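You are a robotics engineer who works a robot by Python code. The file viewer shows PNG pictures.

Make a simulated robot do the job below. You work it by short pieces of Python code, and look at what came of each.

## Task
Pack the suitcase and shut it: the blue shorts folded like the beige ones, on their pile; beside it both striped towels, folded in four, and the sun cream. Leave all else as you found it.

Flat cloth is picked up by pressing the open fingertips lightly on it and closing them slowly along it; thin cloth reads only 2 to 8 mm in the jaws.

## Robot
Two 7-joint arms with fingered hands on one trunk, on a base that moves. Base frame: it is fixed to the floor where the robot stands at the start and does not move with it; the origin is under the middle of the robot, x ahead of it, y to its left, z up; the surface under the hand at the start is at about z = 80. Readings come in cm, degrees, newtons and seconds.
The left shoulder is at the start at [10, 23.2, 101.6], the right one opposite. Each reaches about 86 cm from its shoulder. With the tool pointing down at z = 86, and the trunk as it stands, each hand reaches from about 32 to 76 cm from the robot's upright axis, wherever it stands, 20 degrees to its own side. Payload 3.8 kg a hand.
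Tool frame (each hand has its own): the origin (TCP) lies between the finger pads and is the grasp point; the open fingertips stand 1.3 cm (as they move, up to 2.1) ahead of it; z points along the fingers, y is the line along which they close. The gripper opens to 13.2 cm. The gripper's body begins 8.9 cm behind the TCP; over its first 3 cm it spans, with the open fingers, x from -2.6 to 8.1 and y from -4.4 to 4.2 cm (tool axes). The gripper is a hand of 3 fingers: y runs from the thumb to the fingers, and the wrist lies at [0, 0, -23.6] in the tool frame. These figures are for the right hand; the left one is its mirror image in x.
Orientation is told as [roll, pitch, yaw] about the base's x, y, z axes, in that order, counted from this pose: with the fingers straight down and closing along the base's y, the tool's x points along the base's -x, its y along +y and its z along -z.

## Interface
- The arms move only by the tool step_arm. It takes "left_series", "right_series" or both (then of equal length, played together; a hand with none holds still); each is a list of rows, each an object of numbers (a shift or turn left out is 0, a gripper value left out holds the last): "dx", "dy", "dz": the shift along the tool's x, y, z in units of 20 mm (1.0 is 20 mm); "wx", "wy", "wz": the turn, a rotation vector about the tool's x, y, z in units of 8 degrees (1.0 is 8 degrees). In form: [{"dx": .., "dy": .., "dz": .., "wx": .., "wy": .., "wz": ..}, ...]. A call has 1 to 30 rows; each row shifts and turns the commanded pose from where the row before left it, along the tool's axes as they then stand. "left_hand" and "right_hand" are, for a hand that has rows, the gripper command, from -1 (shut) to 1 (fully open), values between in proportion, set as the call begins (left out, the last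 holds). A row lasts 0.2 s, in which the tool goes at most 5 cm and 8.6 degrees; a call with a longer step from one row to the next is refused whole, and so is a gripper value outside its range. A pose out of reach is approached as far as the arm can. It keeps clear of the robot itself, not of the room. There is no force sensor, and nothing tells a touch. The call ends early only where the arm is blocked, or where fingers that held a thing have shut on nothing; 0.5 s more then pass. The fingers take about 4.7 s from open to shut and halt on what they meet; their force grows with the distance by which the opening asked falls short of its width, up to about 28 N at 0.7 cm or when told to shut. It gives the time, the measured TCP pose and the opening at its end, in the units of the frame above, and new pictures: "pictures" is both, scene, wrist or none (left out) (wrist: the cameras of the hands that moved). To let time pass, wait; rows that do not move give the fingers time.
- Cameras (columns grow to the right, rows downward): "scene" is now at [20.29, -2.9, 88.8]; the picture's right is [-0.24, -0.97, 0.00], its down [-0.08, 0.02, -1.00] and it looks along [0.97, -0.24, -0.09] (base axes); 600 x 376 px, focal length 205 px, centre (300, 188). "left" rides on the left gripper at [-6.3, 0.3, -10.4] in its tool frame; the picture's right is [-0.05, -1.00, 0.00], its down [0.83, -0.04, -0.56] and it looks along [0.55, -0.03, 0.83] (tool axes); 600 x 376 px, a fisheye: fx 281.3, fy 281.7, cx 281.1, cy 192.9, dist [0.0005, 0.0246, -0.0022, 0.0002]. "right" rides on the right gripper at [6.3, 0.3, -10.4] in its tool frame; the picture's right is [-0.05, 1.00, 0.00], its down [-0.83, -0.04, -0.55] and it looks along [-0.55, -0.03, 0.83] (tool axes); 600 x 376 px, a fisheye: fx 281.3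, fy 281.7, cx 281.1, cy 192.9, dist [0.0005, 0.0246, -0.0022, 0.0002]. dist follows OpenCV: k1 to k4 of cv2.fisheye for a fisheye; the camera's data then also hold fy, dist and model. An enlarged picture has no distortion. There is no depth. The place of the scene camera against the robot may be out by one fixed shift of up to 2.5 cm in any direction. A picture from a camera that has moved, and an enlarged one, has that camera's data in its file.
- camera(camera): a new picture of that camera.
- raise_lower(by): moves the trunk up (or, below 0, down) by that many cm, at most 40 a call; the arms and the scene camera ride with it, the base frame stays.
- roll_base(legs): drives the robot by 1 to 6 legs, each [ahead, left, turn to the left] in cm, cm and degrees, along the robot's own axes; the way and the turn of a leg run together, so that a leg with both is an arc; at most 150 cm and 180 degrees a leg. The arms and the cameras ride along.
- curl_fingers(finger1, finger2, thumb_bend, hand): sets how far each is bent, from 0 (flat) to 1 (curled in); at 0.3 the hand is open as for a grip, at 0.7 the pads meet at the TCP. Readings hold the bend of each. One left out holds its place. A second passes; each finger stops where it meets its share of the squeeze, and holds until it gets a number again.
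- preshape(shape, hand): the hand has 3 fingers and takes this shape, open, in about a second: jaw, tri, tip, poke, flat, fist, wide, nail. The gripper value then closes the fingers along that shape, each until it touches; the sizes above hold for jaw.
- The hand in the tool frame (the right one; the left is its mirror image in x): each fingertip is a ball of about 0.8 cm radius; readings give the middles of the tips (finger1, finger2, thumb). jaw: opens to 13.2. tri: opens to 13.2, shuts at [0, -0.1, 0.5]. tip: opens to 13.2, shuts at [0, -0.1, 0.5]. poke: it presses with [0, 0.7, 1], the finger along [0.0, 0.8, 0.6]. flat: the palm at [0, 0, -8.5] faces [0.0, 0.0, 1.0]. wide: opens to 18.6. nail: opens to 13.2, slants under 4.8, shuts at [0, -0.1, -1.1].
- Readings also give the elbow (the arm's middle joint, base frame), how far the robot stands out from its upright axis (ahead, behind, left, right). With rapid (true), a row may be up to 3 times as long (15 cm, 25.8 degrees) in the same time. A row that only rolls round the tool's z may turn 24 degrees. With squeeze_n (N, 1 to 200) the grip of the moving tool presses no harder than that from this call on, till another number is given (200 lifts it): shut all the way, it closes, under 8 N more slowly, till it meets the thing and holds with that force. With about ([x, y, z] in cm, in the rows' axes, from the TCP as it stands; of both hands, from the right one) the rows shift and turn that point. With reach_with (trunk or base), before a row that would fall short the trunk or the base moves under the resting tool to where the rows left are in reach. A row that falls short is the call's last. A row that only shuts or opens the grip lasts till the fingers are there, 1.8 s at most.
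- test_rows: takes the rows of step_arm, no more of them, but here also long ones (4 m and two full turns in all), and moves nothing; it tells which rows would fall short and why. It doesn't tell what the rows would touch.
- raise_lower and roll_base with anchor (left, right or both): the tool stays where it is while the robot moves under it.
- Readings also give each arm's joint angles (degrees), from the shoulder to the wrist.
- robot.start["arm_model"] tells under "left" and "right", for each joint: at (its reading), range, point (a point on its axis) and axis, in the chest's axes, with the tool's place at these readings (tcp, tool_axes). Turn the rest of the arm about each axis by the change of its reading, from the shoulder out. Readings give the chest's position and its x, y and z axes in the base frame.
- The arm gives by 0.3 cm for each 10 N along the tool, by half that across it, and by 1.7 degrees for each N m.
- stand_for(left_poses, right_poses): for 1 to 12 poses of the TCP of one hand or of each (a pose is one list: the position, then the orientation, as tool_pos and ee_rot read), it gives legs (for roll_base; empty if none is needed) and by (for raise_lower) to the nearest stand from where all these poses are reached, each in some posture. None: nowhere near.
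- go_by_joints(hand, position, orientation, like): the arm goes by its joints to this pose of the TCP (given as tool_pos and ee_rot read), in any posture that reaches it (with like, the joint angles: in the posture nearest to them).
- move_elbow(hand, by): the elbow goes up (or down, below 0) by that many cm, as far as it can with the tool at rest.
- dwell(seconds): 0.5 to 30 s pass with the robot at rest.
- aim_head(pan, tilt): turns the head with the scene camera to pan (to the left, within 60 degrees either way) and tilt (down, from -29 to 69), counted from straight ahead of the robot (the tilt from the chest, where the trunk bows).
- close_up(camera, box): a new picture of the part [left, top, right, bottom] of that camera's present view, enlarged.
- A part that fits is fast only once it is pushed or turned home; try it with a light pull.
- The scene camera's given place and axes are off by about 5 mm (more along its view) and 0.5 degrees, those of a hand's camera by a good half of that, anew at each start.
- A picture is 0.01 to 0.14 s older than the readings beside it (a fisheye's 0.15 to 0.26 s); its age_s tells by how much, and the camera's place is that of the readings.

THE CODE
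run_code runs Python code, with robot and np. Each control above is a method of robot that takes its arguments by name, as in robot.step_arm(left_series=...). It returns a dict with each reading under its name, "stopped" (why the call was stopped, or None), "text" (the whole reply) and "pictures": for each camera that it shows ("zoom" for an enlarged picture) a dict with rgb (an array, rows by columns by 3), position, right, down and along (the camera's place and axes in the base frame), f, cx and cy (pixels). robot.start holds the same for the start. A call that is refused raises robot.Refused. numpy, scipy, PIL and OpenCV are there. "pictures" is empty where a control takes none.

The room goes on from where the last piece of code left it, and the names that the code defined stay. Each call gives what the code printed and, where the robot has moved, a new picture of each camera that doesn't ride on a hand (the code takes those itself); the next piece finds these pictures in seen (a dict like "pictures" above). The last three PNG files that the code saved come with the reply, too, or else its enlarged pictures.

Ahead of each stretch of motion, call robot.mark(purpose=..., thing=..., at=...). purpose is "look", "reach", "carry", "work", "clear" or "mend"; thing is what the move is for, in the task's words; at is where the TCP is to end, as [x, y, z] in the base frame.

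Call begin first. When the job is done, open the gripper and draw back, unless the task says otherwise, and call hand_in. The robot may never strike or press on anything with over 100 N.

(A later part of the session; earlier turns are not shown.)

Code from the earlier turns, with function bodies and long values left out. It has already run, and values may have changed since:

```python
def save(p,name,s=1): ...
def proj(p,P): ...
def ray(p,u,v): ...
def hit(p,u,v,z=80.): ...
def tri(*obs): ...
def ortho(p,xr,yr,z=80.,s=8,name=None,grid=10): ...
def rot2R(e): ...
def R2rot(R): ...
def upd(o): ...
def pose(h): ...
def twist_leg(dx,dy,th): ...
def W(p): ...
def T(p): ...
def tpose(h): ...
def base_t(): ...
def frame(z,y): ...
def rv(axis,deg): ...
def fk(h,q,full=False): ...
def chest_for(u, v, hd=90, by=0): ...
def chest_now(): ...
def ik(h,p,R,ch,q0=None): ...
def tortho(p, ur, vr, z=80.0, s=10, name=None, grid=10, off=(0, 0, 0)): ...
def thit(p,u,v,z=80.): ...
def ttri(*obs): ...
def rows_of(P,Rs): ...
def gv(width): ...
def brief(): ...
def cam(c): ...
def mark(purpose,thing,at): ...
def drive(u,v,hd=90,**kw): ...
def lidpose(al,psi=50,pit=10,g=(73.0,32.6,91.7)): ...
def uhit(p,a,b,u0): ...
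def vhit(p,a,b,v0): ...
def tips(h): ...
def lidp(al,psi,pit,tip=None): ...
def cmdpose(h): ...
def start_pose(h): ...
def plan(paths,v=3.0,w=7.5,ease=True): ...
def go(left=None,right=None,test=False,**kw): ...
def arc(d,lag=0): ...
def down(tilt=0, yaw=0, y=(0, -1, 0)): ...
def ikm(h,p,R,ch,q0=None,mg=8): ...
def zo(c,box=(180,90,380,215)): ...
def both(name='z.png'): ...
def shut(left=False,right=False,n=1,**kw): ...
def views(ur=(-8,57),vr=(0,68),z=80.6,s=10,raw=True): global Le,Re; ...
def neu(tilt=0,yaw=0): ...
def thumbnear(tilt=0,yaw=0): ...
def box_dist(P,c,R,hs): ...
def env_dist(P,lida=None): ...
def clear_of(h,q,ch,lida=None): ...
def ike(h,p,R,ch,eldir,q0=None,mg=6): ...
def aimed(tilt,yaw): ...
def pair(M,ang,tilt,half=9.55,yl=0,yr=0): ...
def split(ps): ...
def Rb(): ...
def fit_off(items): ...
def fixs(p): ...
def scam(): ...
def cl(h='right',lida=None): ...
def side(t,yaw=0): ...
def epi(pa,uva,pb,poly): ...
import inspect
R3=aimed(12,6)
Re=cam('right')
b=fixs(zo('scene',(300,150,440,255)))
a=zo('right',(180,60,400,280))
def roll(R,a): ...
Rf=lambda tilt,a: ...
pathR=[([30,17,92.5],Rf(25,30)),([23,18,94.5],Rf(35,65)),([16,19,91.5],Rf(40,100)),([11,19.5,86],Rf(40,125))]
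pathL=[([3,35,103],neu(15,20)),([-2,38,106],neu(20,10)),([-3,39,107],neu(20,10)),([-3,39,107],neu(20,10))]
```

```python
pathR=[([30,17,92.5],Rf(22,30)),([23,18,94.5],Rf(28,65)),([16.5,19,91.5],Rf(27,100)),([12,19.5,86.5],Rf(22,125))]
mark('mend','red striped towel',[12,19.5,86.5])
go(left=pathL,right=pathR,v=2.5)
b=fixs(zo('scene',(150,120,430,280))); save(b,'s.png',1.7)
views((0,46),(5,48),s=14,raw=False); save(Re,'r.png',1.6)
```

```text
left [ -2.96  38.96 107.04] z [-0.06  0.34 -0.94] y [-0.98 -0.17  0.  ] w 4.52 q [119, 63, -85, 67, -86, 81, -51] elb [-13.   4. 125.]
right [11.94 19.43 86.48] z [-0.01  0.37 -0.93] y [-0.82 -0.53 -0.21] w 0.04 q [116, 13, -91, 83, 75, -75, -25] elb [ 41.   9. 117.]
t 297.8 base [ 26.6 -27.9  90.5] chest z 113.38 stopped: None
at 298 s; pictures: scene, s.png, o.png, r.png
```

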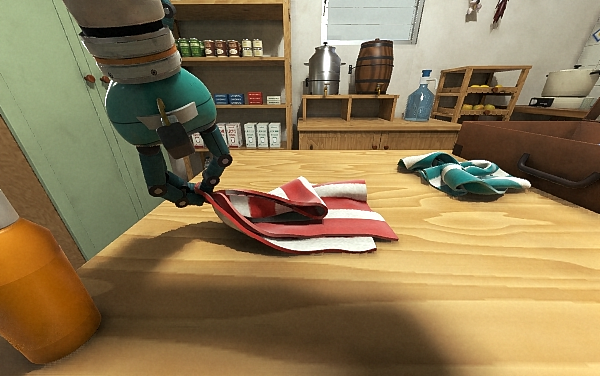

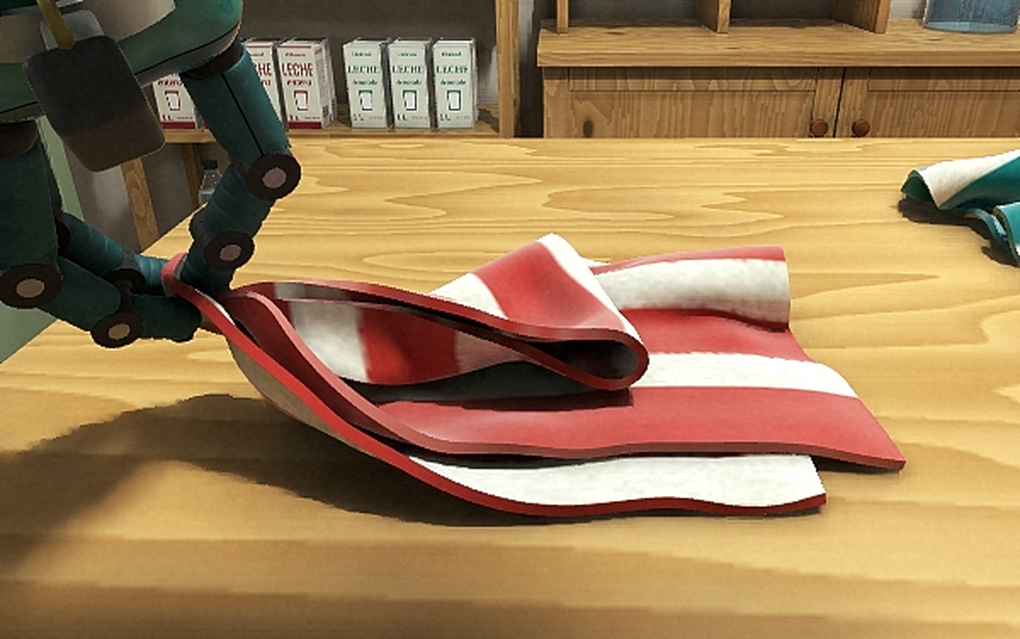

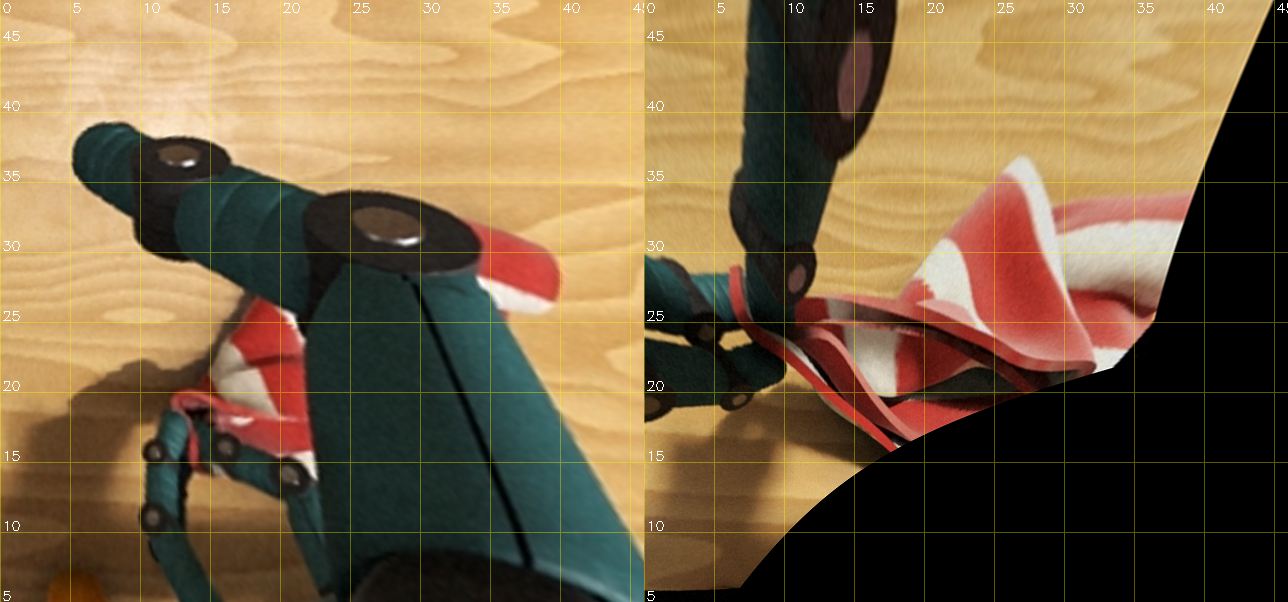

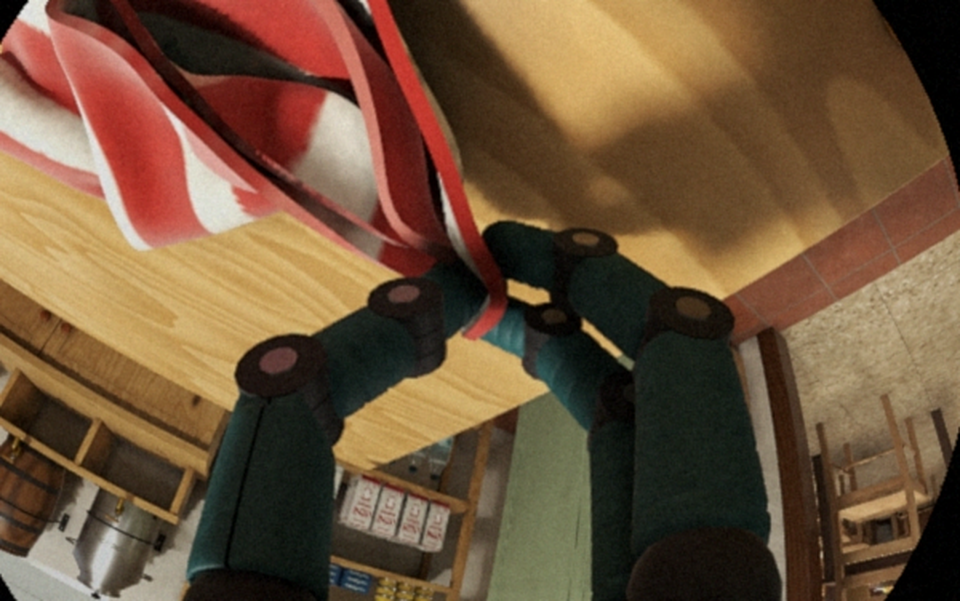

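```python
mark('mend','red striped towel',[11,19.5,85])
go(right=[([11,19.5,85],Rf(20,125))],v=2,quiet=True)
go(right=[([10.7,19.5,85.3],Rf(20,125)),([10.3,19.5,86.2],Rf(20,125))],rg=gv(4.5),v=0.3,quiet=True)
R4=aimed(3,-3)
mark('reach','red striped towel',[36.3,18.5,81.3])
go(right=[([10.5,19.5,91],Rf(18,115)),([20,19,94],Rf(12,65)),([32,18.5,90],Rf(6,15)),([36.2,18.6,86],R4)],v=3.2)
b=fixs(zo('scene',(170,140,430,280))); save(b,'s.png',1.7)
Re=cam('right'); tortho(Re,(22,44),(10,32),z=80.7,s=34,name='o.png',grid=2); save(Re,'r.png',1.6)
```

```text
left [ -3.02  38.94 106.98] z [-0.06  0.34 -0.94] y [-0.98 -0.18  0.  ] w 4.52 q [119, 63, -85, 67, -86, 81, -51] elb [-13.   4. 125.]
right [36.17 18.5  85.98] z [ 0.    0.05 -1.  ] y [0.05 1.   0.05] w 4.63 q [101, 52, -82, 107, 86, -79, 81] elb [ 64.   8. 115.]
t 304.4 base [ 26.6 -28.   90.5] chest z 113.37 stopped: None
at 304 s; pictures: scene, s.png, o.png, r.png
```

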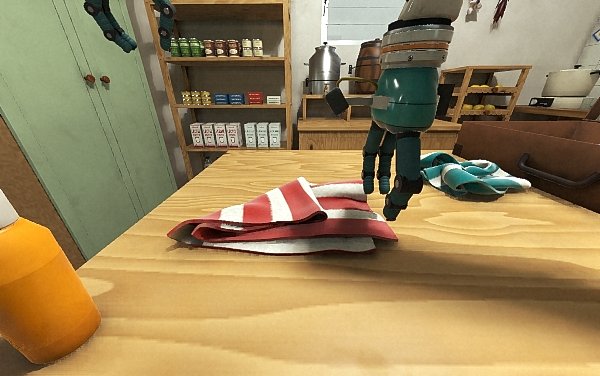

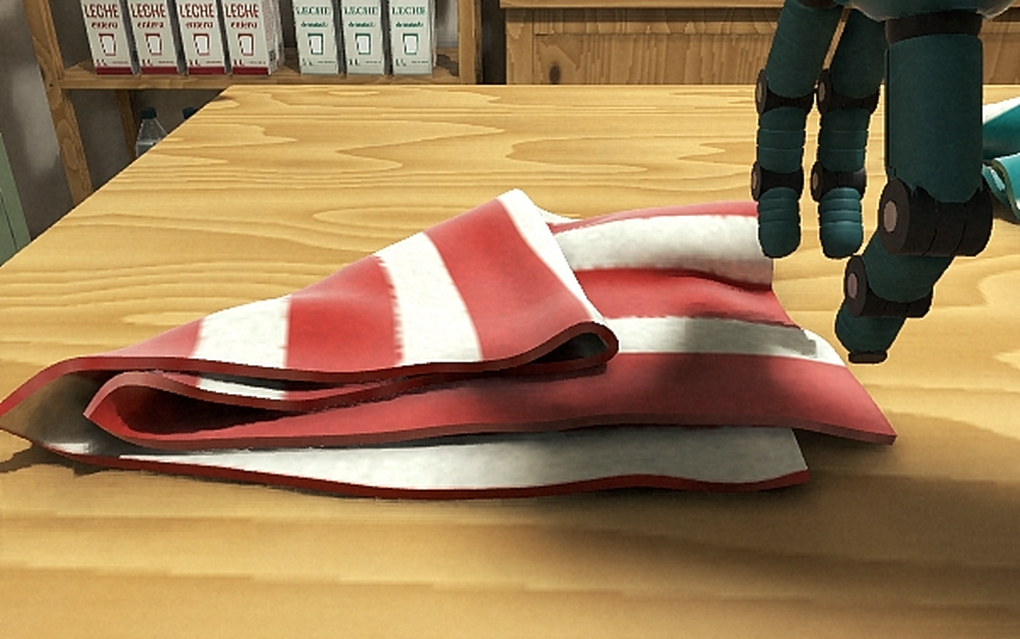

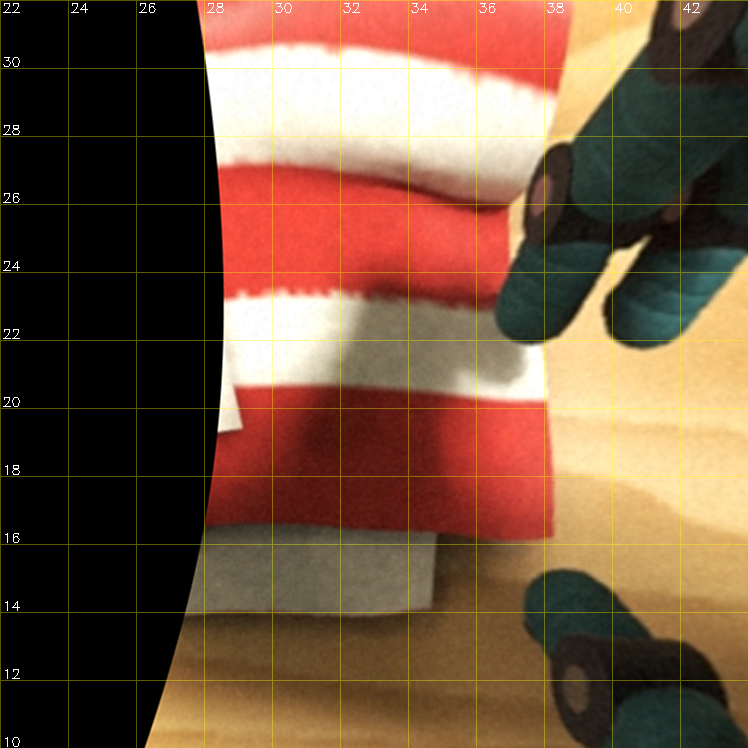

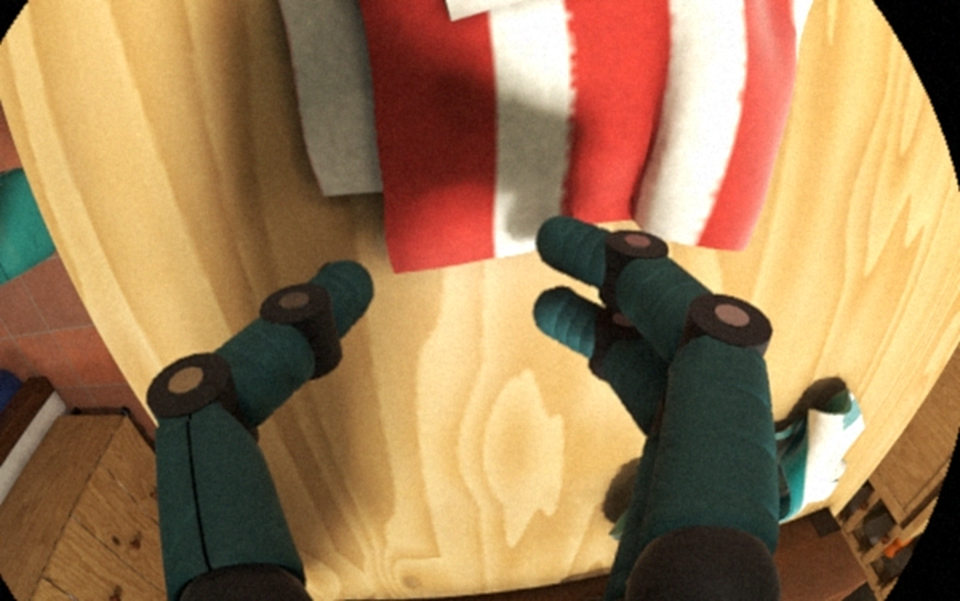

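```python
R4=aimed(3,0)
go(right=[([36.6,18.1,83],R4),([36.6,18.1,81.35],R4)],v=1.3)
o=shut(right=True); brief()
mark('mend','red striped towel',[38,17,90])
go(right=[([36.8,17.8,85],R4),([38,17,90],aimed(10,0))],v=2)
b=fixs(zo('scene',(170,120,450,280))); save(b,'s.png',1.7)
a=zo('right',(180,60,400,280)); save(a,'r.png',1.1)
```

```text
left [ -3.    38.9  106.99] z [-0.06  0.34 -0.94] y [-0.98 -0.17  0.  ] w 4.52 q [119, 63, -85, 67, -86, 81, -51] elb [-13.   4. 125.]
right [36.55 18.09 81.69] z [-0.    0.06 -1.  ] y [0.   1.   0.06] w 4.63 q [97, 51, -85, 107, 82, -75, 79] elb [ 64.   8. 113.]
t 305.8 base [ 26.6 -28.   90.5] chest z 113.5 stopped: None
left [ -3.    38.93 107.  ] z [-0.06  0.34 -0.94] y [-0.98 -0.17  0.  ] w 4.52 q [119, 63, -85, 67, -86, 81, -51] elb [-13.   4. 125.]
right [36.59 18.18 81.57] z [-0.    0.06 -1.  ] y [0.   1.   0.06] w 0.83 q [97, 51, -85, 107, 81, -74, 79] elb [ 64.   8. 113.]
t 309.1 base [ 26.6 -27.9  90.5] chest z 113.48 stopped: None
left [ -3.01  38.95 107.01] z [-0.06  0.34 -0.94] y [-0.98 -0.18  0.  ] w 4.52 q [119, 63, -85, 67, -86, 81, -51] elb [-13.   4. 125.]
right [37.98 16.94 89.99] z [-0.    0.17 -0.99] y [0.   0.99 0.17] w 0.61 q [105, 59, -82, 119, 83, -79, 85] elb [ 67.   6. 118.]
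t 310.8 base [ 26.6 -28.   90.5] chest z 113.34 stopped: None
at 311 s; pictures: scene, s.png, r.png
```

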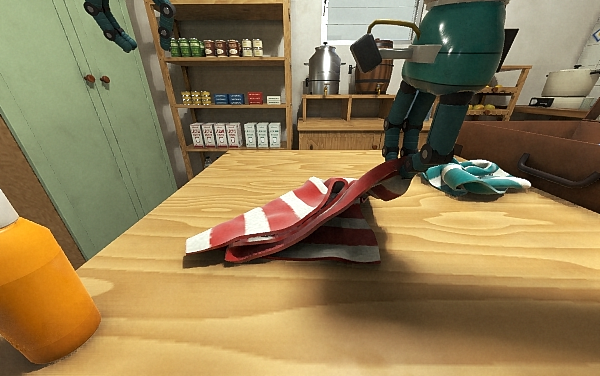

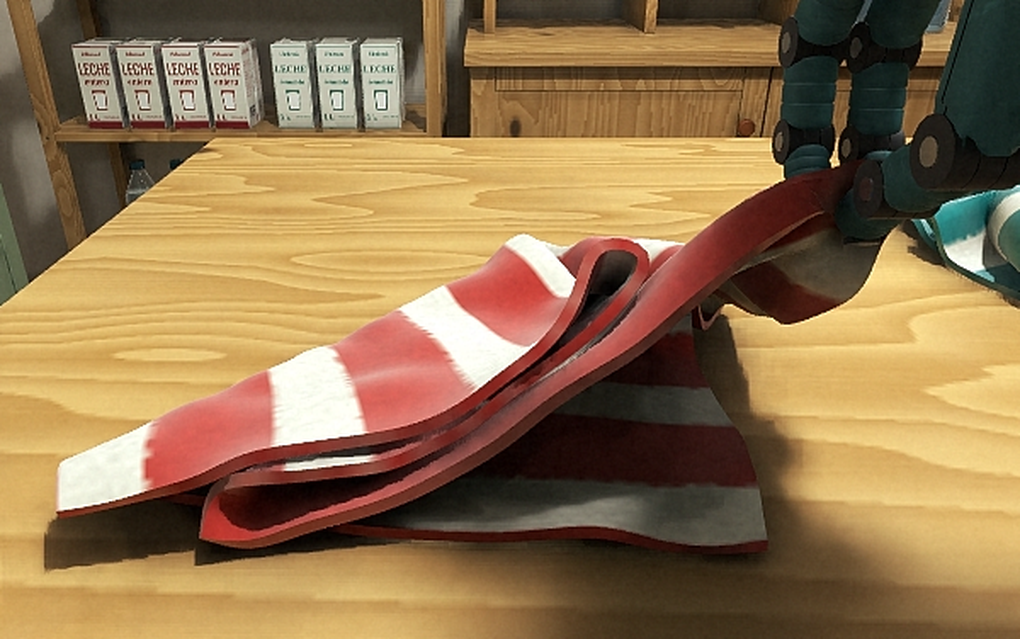

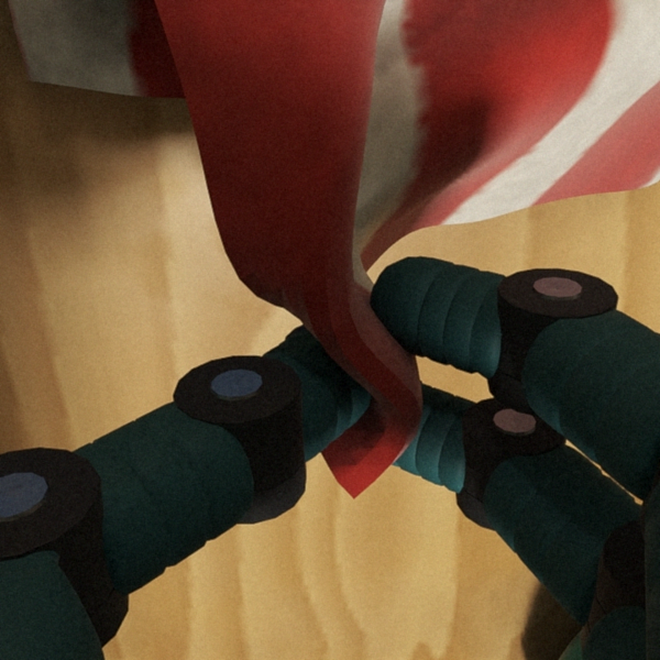

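```python
RL=frame(np.array([0.72,0.35,-0.6])/np.linalg.norm([0.72,0.35,-0.6]),[-0.44,0.9,0])
print(RL.round(2))
pathR=[([36,19,102],aimed(18,0)),([34,22,114],aimed(28,0)),([34,23,124],aimed(35,0))]
pathL=[([1,32,107],rv([0,0,1],-20)@neu(25,0)),([5,25,107],rv([0,0,1],-50)@neu(35,0)),([10,19,106],RL)]
r=go(left=pathL,right=pathR,test=True,v=3)
if 'every row is in reach' in r['text']:
    mark('mend','red striped towel',[34,23,124])
    go(left=pathL,right=pathR,v=3)
    robot.dwell(seconds=1.0)
    ps=scam(); save(ps,'s.png',1.7); Le=cam('left'); save(Le,'l.png',1.7); Re=cam('right'); save(Re,'r.png',1.5)
```

```text
[[-0.54 -0.44  0.72]
 [-0.26  0.9   0.35]
 [-0.8  -0.   -0.6 ]]
13 rows; every row is in reach
left fingertips at the last pose, as now bent (base frame): [[48.3, -25.3, 106.6], [46.9, -25.8, 104.7], [49.8, -31.3, 105.8]]
right fingertips at the last pose, as now bent (base frame): [[71.5, -24.8, 124.8], [73.9, -25.2, 124.5], [72.6, -26.3, 124.1]]
left [ 10.04  18.98 106.02] z [ 0.72  0.35 -0.6 ] y [-0.44  0.9   0.  ] w 4.52 q [94, 99, -69, 124, -52, 36, -121] elb [-26. -12. 122.]
right [ 33.96  22.88 124.01] z [ 0.    0.57 -0.82] y [-0.    0.82  0.58] w 0.59 q [137, 56, -68, 99, 91, -99, 74] elb [ 61.   3. 133.]
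t 314.0 base [ 26.6 -27.9  90.5] chest z 113.45 stopped: None
at 316 s; pictures: scene, s.png, l.png, r.png
```

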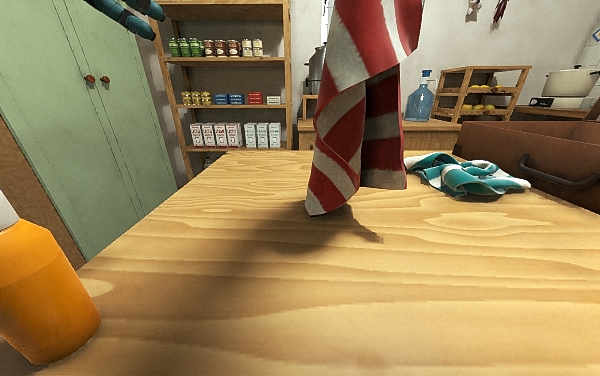

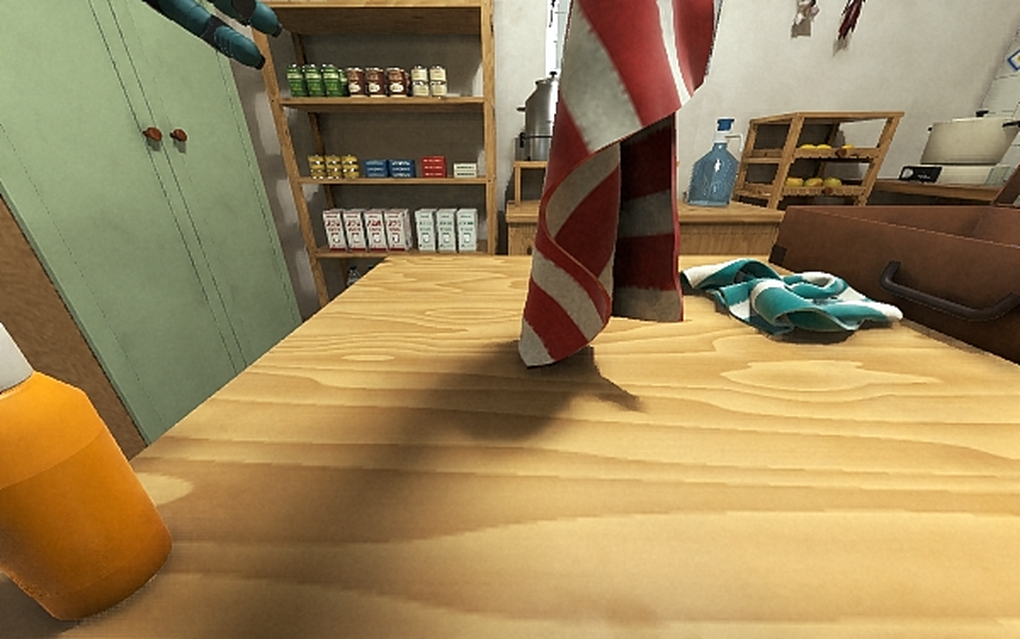

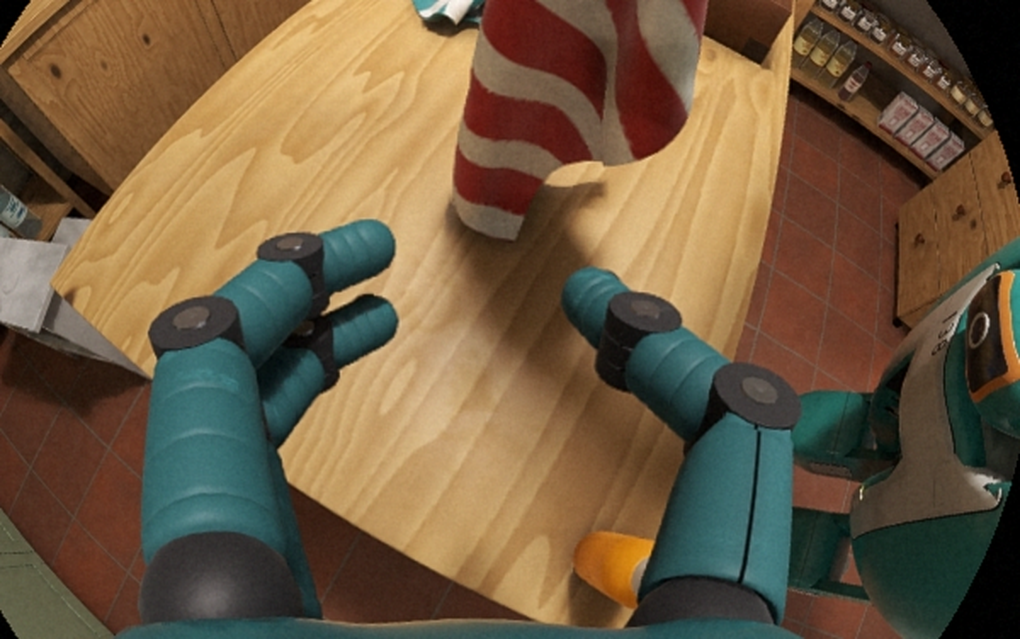

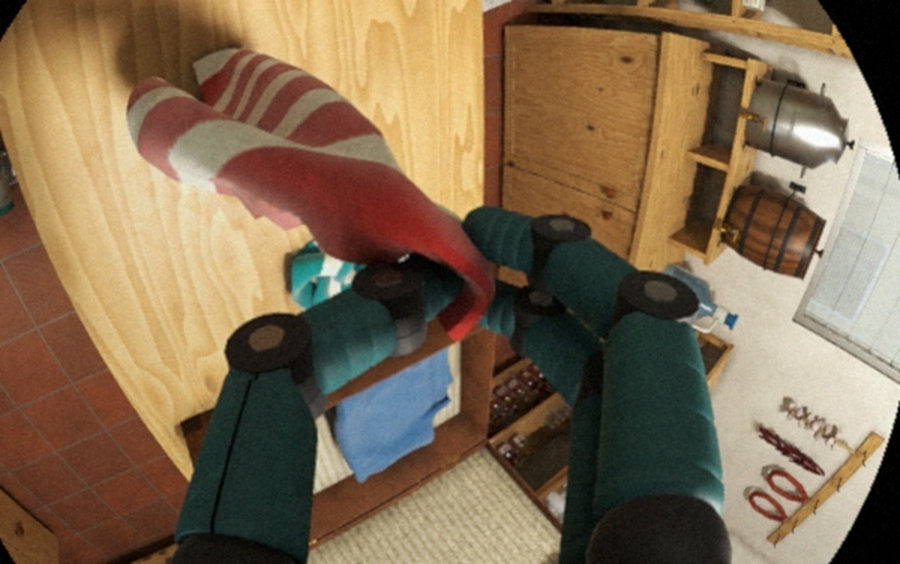

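```python
mark('look','red striped towel',[34,23,124])
o=upd(robot.aim_head(pan=-8,tilt=0))
ps=scam(); save(ps,'s.png',1.7)
b=fixs(zo('scene',(230,0,420,260))); save(b,'z.png',1.7); print(T(ps['position']))
a=zo('right',(60,10,340,240)); save(a,'r.png',1.3)
```

```text
[ 26.55151301  -6.58939035 103.69803492]
at 319 s; pictures: scene, s.png, z.png, r.png
```

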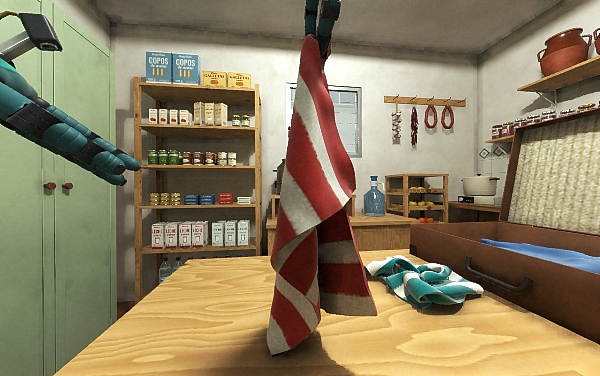

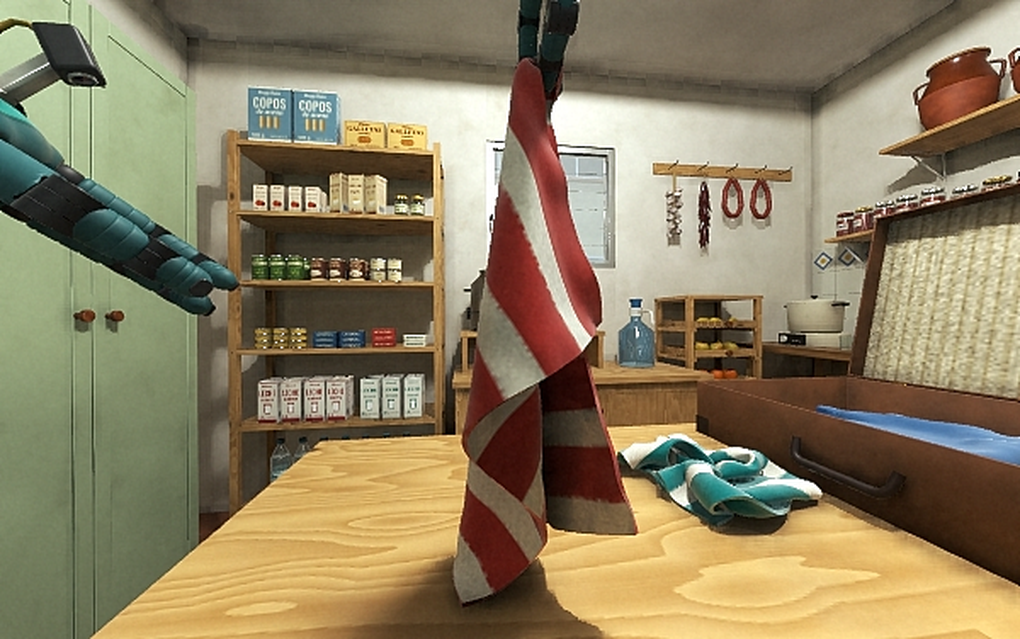

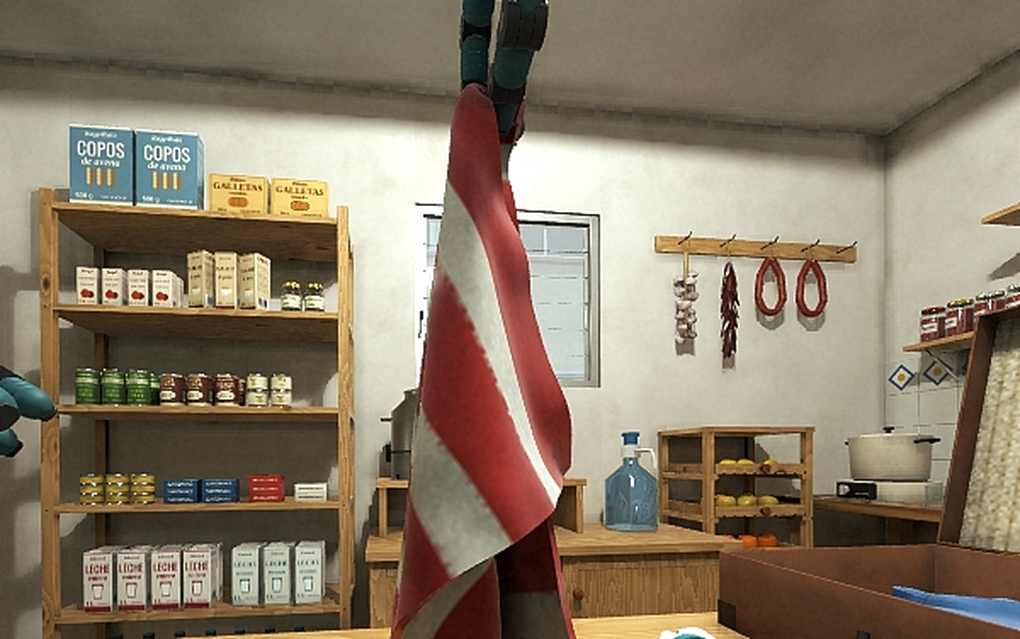

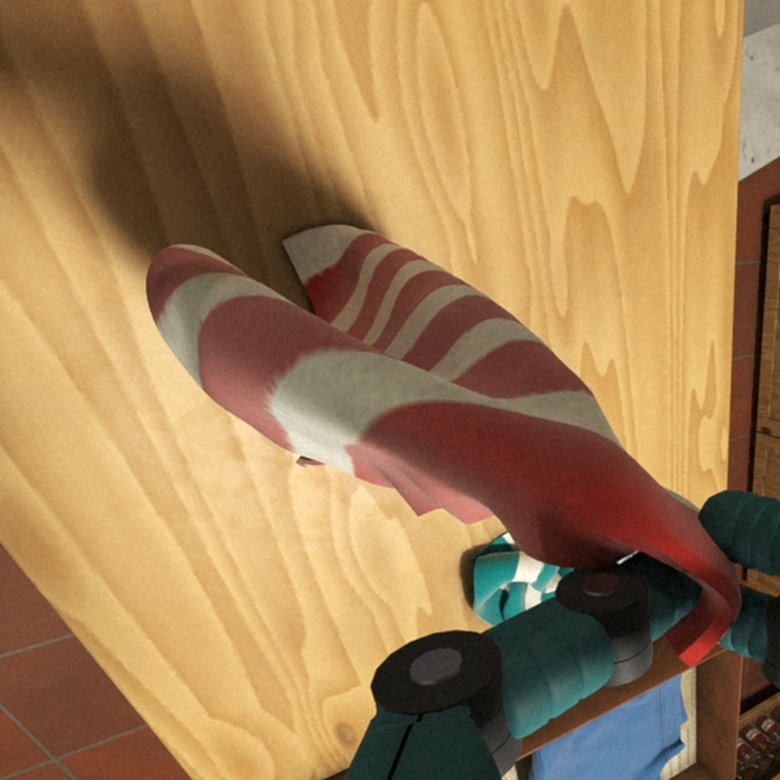

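```python
print([j['range'] for j in robot.start['arm_model']['right']['joints']] if 'joints' in robot.start['arm_model']['right'] else robot.start['arm_model']['right'])
b2=fixs(zo('scene',(300,150,380,250))); save(b2,'z.png',1.6); print(b2['rgb'].shape)
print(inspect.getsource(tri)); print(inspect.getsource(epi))
for px in [(418,515),(470,523),(300,462)]:
    print(px,ttri((ps,600/1.7,322/1.7),(a,px[0]/1.3,px[1]/1.3)))
print(ttri((ps,545/1.7,378/1.7),(a,200/1.3,385/1.3)))
print(ttri((ps,583/1.7,352/1.7),(a,290/1.3,455/1.3)))
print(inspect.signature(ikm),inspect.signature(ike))
```

```text
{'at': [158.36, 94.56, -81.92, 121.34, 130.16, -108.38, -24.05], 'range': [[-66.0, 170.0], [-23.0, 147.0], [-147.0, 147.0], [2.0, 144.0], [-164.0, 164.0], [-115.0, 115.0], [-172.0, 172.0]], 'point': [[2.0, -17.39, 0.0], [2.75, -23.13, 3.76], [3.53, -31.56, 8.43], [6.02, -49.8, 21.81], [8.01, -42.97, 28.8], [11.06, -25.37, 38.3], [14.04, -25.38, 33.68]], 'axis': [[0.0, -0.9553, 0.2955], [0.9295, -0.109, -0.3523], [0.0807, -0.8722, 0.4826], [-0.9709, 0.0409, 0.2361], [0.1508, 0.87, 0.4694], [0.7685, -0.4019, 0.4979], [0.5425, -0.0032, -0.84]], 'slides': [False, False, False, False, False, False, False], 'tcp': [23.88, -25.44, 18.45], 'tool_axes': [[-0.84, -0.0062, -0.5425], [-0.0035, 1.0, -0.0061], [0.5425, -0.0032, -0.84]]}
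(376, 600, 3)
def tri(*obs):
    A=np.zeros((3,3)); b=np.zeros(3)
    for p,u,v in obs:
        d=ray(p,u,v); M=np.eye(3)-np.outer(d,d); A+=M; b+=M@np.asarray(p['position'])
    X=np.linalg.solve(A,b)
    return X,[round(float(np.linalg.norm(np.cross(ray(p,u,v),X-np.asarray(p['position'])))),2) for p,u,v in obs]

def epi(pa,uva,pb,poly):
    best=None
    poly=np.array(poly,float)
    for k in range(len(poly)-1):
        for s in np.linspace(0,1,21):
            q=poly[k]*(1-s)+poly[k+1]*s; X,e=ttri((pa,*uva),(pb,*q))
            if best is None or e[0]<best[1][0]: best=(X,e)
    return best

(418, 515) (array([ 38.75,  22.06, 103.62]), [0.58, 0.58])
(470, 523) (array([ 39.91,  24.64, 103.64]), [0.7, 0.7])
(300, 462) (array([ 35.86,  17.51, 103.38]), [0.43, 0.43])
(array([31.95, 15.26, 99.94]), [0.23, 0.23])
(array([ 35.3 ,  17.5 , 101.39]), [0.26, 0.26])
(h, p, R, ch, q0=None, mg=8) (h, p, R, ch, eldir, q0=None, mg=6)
at 321 s; pictures: z.png
```

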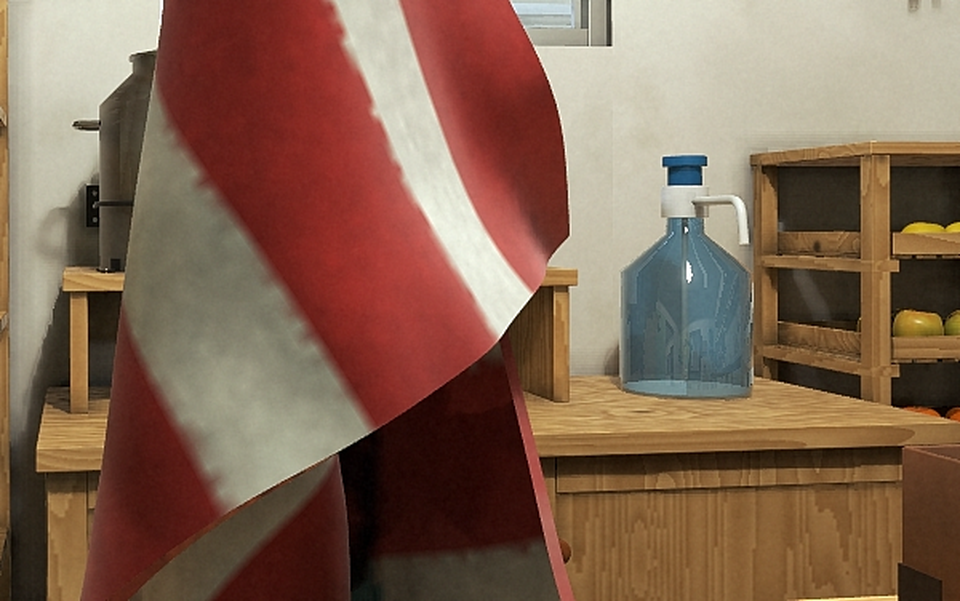

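```python
Ry=lambda tilt,a,az=0: rv([0,0,1],az)@rv([1,0,0],tilt)@rv([0,0,1],a-az)@thumbnear(0)
for tilt,a,P in [(30,-90,[34,27,125]),(30,-100,[38,27,125]),(25,-110,[42,27,124]),(30,-120,[44,29,125])]:
    print(tilt,a,P)
    r=go(right=[(P,Ry(tilt,a))],test=True,v=3)
    print(ikm('right',np.array(P,float),Ry(tilt,a),chest_now()) if True else '')
```

```text
30 -90 [34, 27, 125]
14 rows; every row is in reach
right fingertips at the last pose, as now bent (base frame): [[74.7, -21.6, 125.3], [74.3, -23.6, 124.0], [73.2, -22.6, 124.9]]
(array([138.23254115,  51.83497598, -72.08044741,  83.46160839,
        93.69433768, -98.21046194, 153.16239078]), np.float64(0.010766535351700137))
30 -100 [38, 27, 125]
15 rows; every row is in reach
right fingertips at the last pose, as now bent (base frame): [[78.9, -22.2, 125.1], [78.0, -24.1, 123.9], [77.2, -22.9, 124.8]]
(array([135.67209012,  57.46098845, -69.53293309,  86.90443954,
        93.15793476, -99.33923545, 160.65282119]), np.float64(0.00716530448000534))
25 -110 [42, 27, 124]
16 rows; every row is in reach
right fingertips at the last pose, as now bent (base frame): [[83.0, -22.8, 123.9], [81.7, -24.7, 122.9], [81.1, -23.3, 123.9]]
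(array([142.87966333,  63.04054562, -84.2263678 ,  85.35533192,
       103.67325685, -93.68808664, 163.99999832]), np.float64(0.005257973023935389))
30 -120 [44, 29, 125]
18 rows; every row is in reach
right fingertips at the last pose, as now bent (base frame): [[85.2, -21.3, 124.8], [83.6, -22.8, 123.7], [83.3, -21.5, 124.8]]
(array([ 162.        ,   62.16115944, -116.61860484,   83.20795775,
        116.92446742,  -75.79068156,  164.        ]), np.float64(0.8281160701887605))
at 321 s; pictures: scene
```

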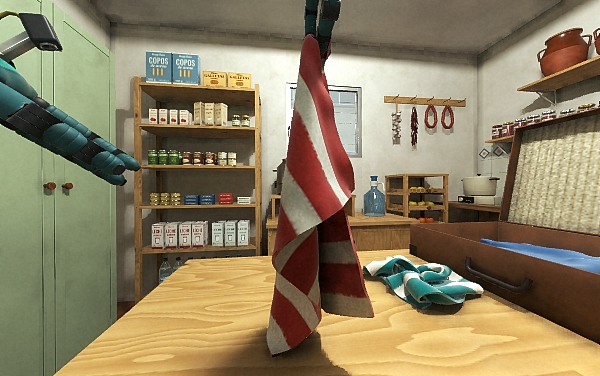

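```python
pathR=[([34,29,127],Ry(34,-50)),([34,34,127.5],Ry(34,-100))]
pathL=[([17,16,109],rv([0,0,1],-30)@neu(50,0)),([28,17,110],neu(58,8))]
r=go(left=pathL,right=pathR,test=True,v=2)
print(ikm('right',np.array(pathR[-1][0],float),pathR[-1][1],chest_now()),ikm('left',np.array([33,31,105.]),neu(60,15),chest_now()))
if 'every row is in reach' in r['text']:
    mark('reach','red striped towel',[28,17,110])
    go(left=pathL,right=pathR,v=2,w=6)
    robot.dwell(seconds=1.0)
    ps=scam(); save(ps,'s.png',1.7); Le=cam('left'); save(Le,'l.png',1.7); Re=cam('right'); save(Re,'r.png',1.5)
```

```text
15 rows; every row is in reach
left fingertips at the last pose, as now bent (base frame): [[63.0, -31.1, 110.7], [63.1, -32.3, 108.7], [69.3, -31.4, 109.8]]
right fingertips at the last pose, as now bent (base frame): [[75.5, -14.9, 127.7], [74.6, -16.7, 126.3], [73.7, -15.6, 127.4]]
(array([135.17776783,  43.91057327, -66.44077743,  65.27443686,
        82.3928792 , -98.13107872, 150.77635931]), np.float64(0.0014080879931091409)) (array([ 118.22182858,   21.23819036,  -80.81678376,   90.02728313,
       -138.20067566,  101.79279014,   14.76918566]), np.float64(0.006945320502513274))
left [ 28.02  16.96 109.88] z [-0.12  0.84 -0.53] y [-0.99 -0.14  0.  ] w 4.52 q [126, 33, -74, 125, -121, 115, 28] elb [  3.   9. 126.]
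right [ 33.99  33.92 127.5 ] z [ 0.    0.56 -0.83] y [ 0.98 -0.15 -0.1 ] w 0.58 q [138, 45, -71, 66, 86, -96, 151] elb [ 55.   5. 133.]
t 325.1 base [ 26.6 -28.   90.5] chest z 113.3 stopped: None
at 328 s; pictures: scene, s.png, l.png, r.png
```

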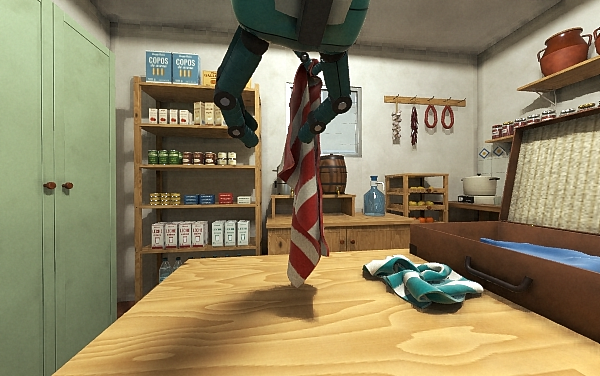

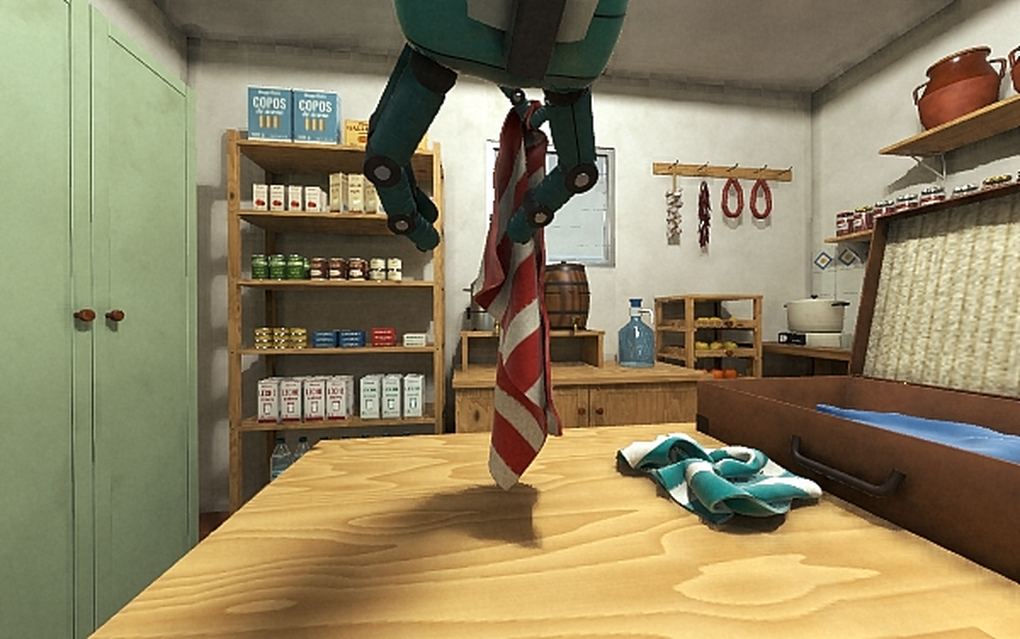

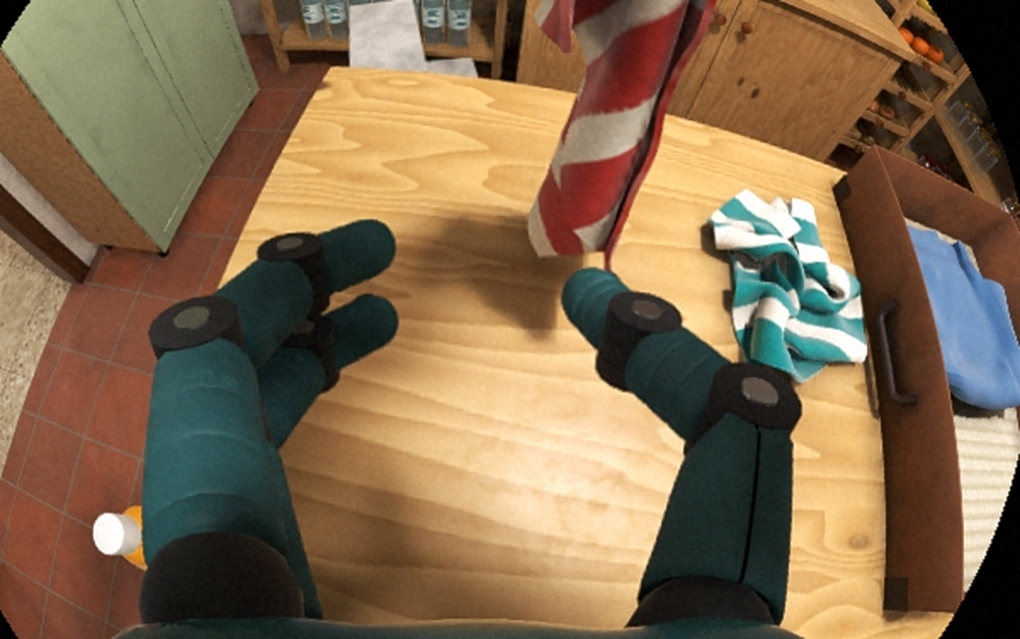

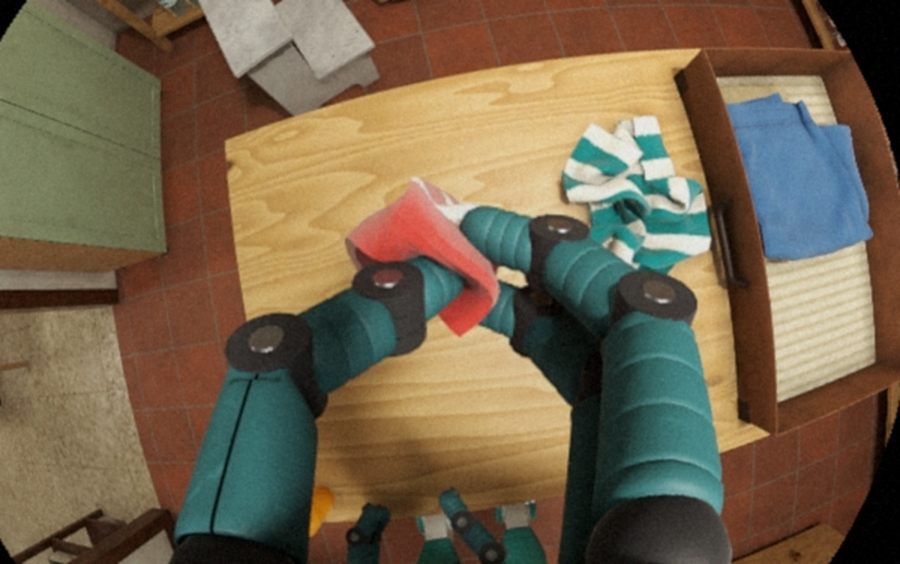

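```python
b=fixs(zo('scene',(255,100,340,210))); save(b,'z.png',1.8)
a=zo('left',(290,0,410,70)); save(a,'l.png',1.3)
c=zo('right',(210,100,340,210)); save(c,'r.png',1.1)
```

```text
at 329 s; pictures: z.png, l.png, r.png
```

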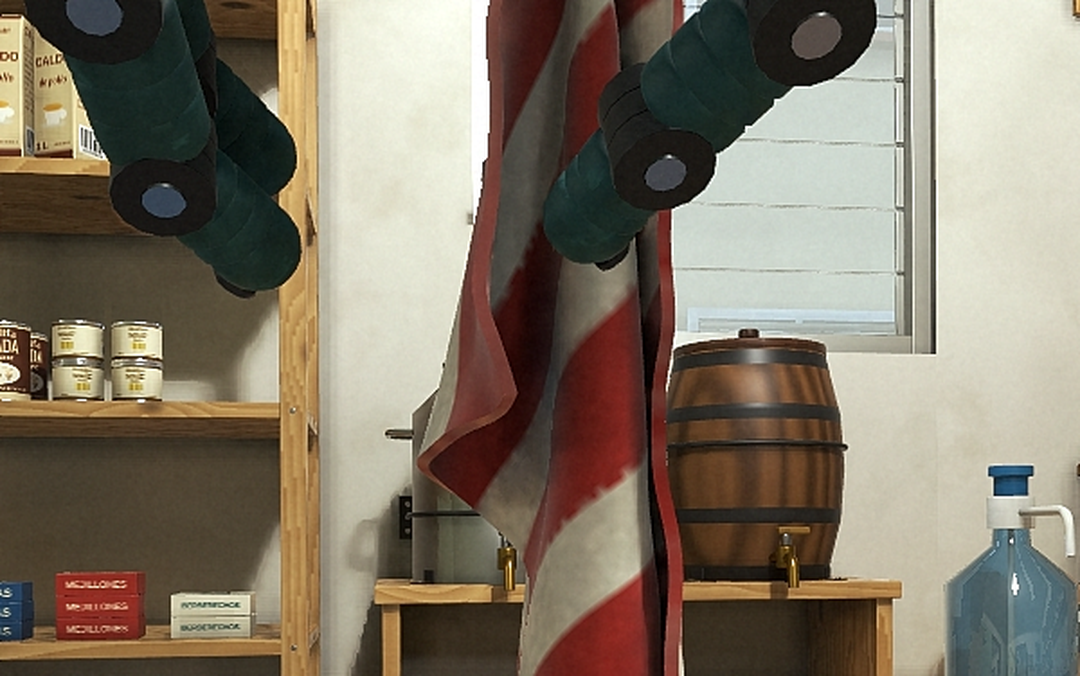

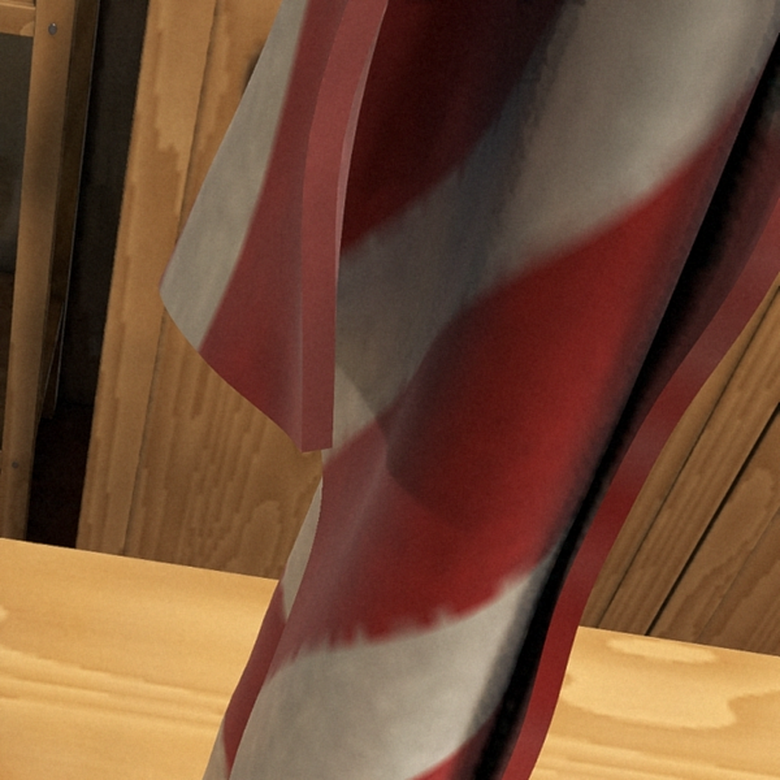

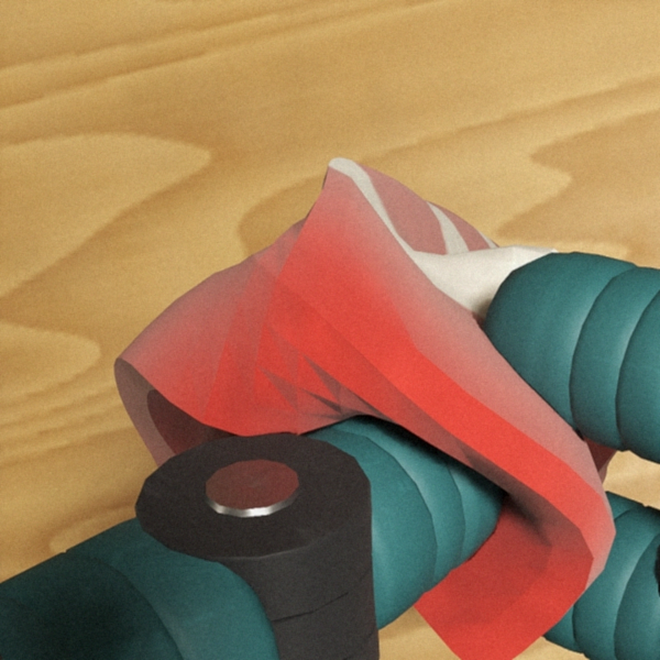

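```python
for s_,l_ in [((512,398),(318,448)),((452,437),(202,352)),((422,460),(162,295))]:
    print(ttri((b,s_[0]/1.8,s_[1]/1.8),(a,l_[0]/1.3,l_[1]/1.3)))
hem=np.array([(512,398),(497,345),(482,300),(482,250),(492,180),(496,100)])/1.8
for l_ in [(322,250),(335,120),(365,10)]:
    print('hem',epi(a,(l_[0]/1.3,l_[1]/1.3),b,hem))
eB=np.array([(665,200),(668,330),(658,410),(660,480),(675,550),(672,670)])/1.8
for l_ in [(760,310),(660,430),(575,590),(530,740)]:
    print('edgeB',epi(a,(l_[0]/1.3,l_[1]/1.3),b,eB))
```

```text
(array([ 30.62,  31.94, 107.88]), [0.29, 0.29])
(array([ 28.89,  35.4 , 106.93]), [0.22, 0.22])
(array([ 28.03,  37.89, 106.3 ]), [0.29, 0.29])
hem (array([ 30.56,  35.34, 108.6 ]), [0.0, 0.0])
hem (array([ 30.38,  36.38, 109.72]), [0.0, 0.0])
hem (array([ 30.63,  38.9 , 109.99]), [0.0, 0.0])
edgeB (array([ 34.07,  27.17, 112.8 ]), [0.02, 0.02])
edgeB (array([ 34.85,  30.43, 109.68]), [0.01, 0.01])
edgeB (array([ 34.45,  29.42, 108.11]), [0.0, 0.0])
edgeB (array([ 33.88,  26.68, 107.98]), [0.0, 0.0])
at 329 s; pictures: none, as the robot has not moved
```

```python
rag=np.array([(535,548),(560,518),(600,490),(640,465)])/1.8
for l_ in [(330,645),(430,622),(500,588),(550,560)]:
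    print('mid',epi(a,(l_[0]/1.3,l_[1]/1.3),b,rag))
RG=neu(63,0)
r=go(left=[([29.3,27,112],RG),([29.5,33.3,109.9],RG)],test=True,v=2)
print(ikm('left',np.array([29.5,33.3,109.9]),RG,chest_now()))
```

```text
mid (array([ 32.08,  32.5 , 104.33]), [0.0, 0.0])
mid (array([ 33.43,  32.18, 105.27]), [0.01, 0.01])
mid (array([ 34.35,  32.44, 105.83]), [0.01, 0.01])
mid (array([ 34.82,  33.1 , 105.95]), [0.26, 0.26])
10 rows; every row is in reach
left fingertips at the last pose, as now bent (base frame): [[66.0, -14.6, 110.7], [65.9, -15.7, 108.6], [72.1, -15.7, 109.7]]
(array([ 115.1417024 ,   36.67649675,  -74.27927458,  103.0666003 ,
       -142.86799169,   90.71634775,    0.7944352 ]), np.float64(0.005313486187775497))
at 329 s; pictures: scene
```

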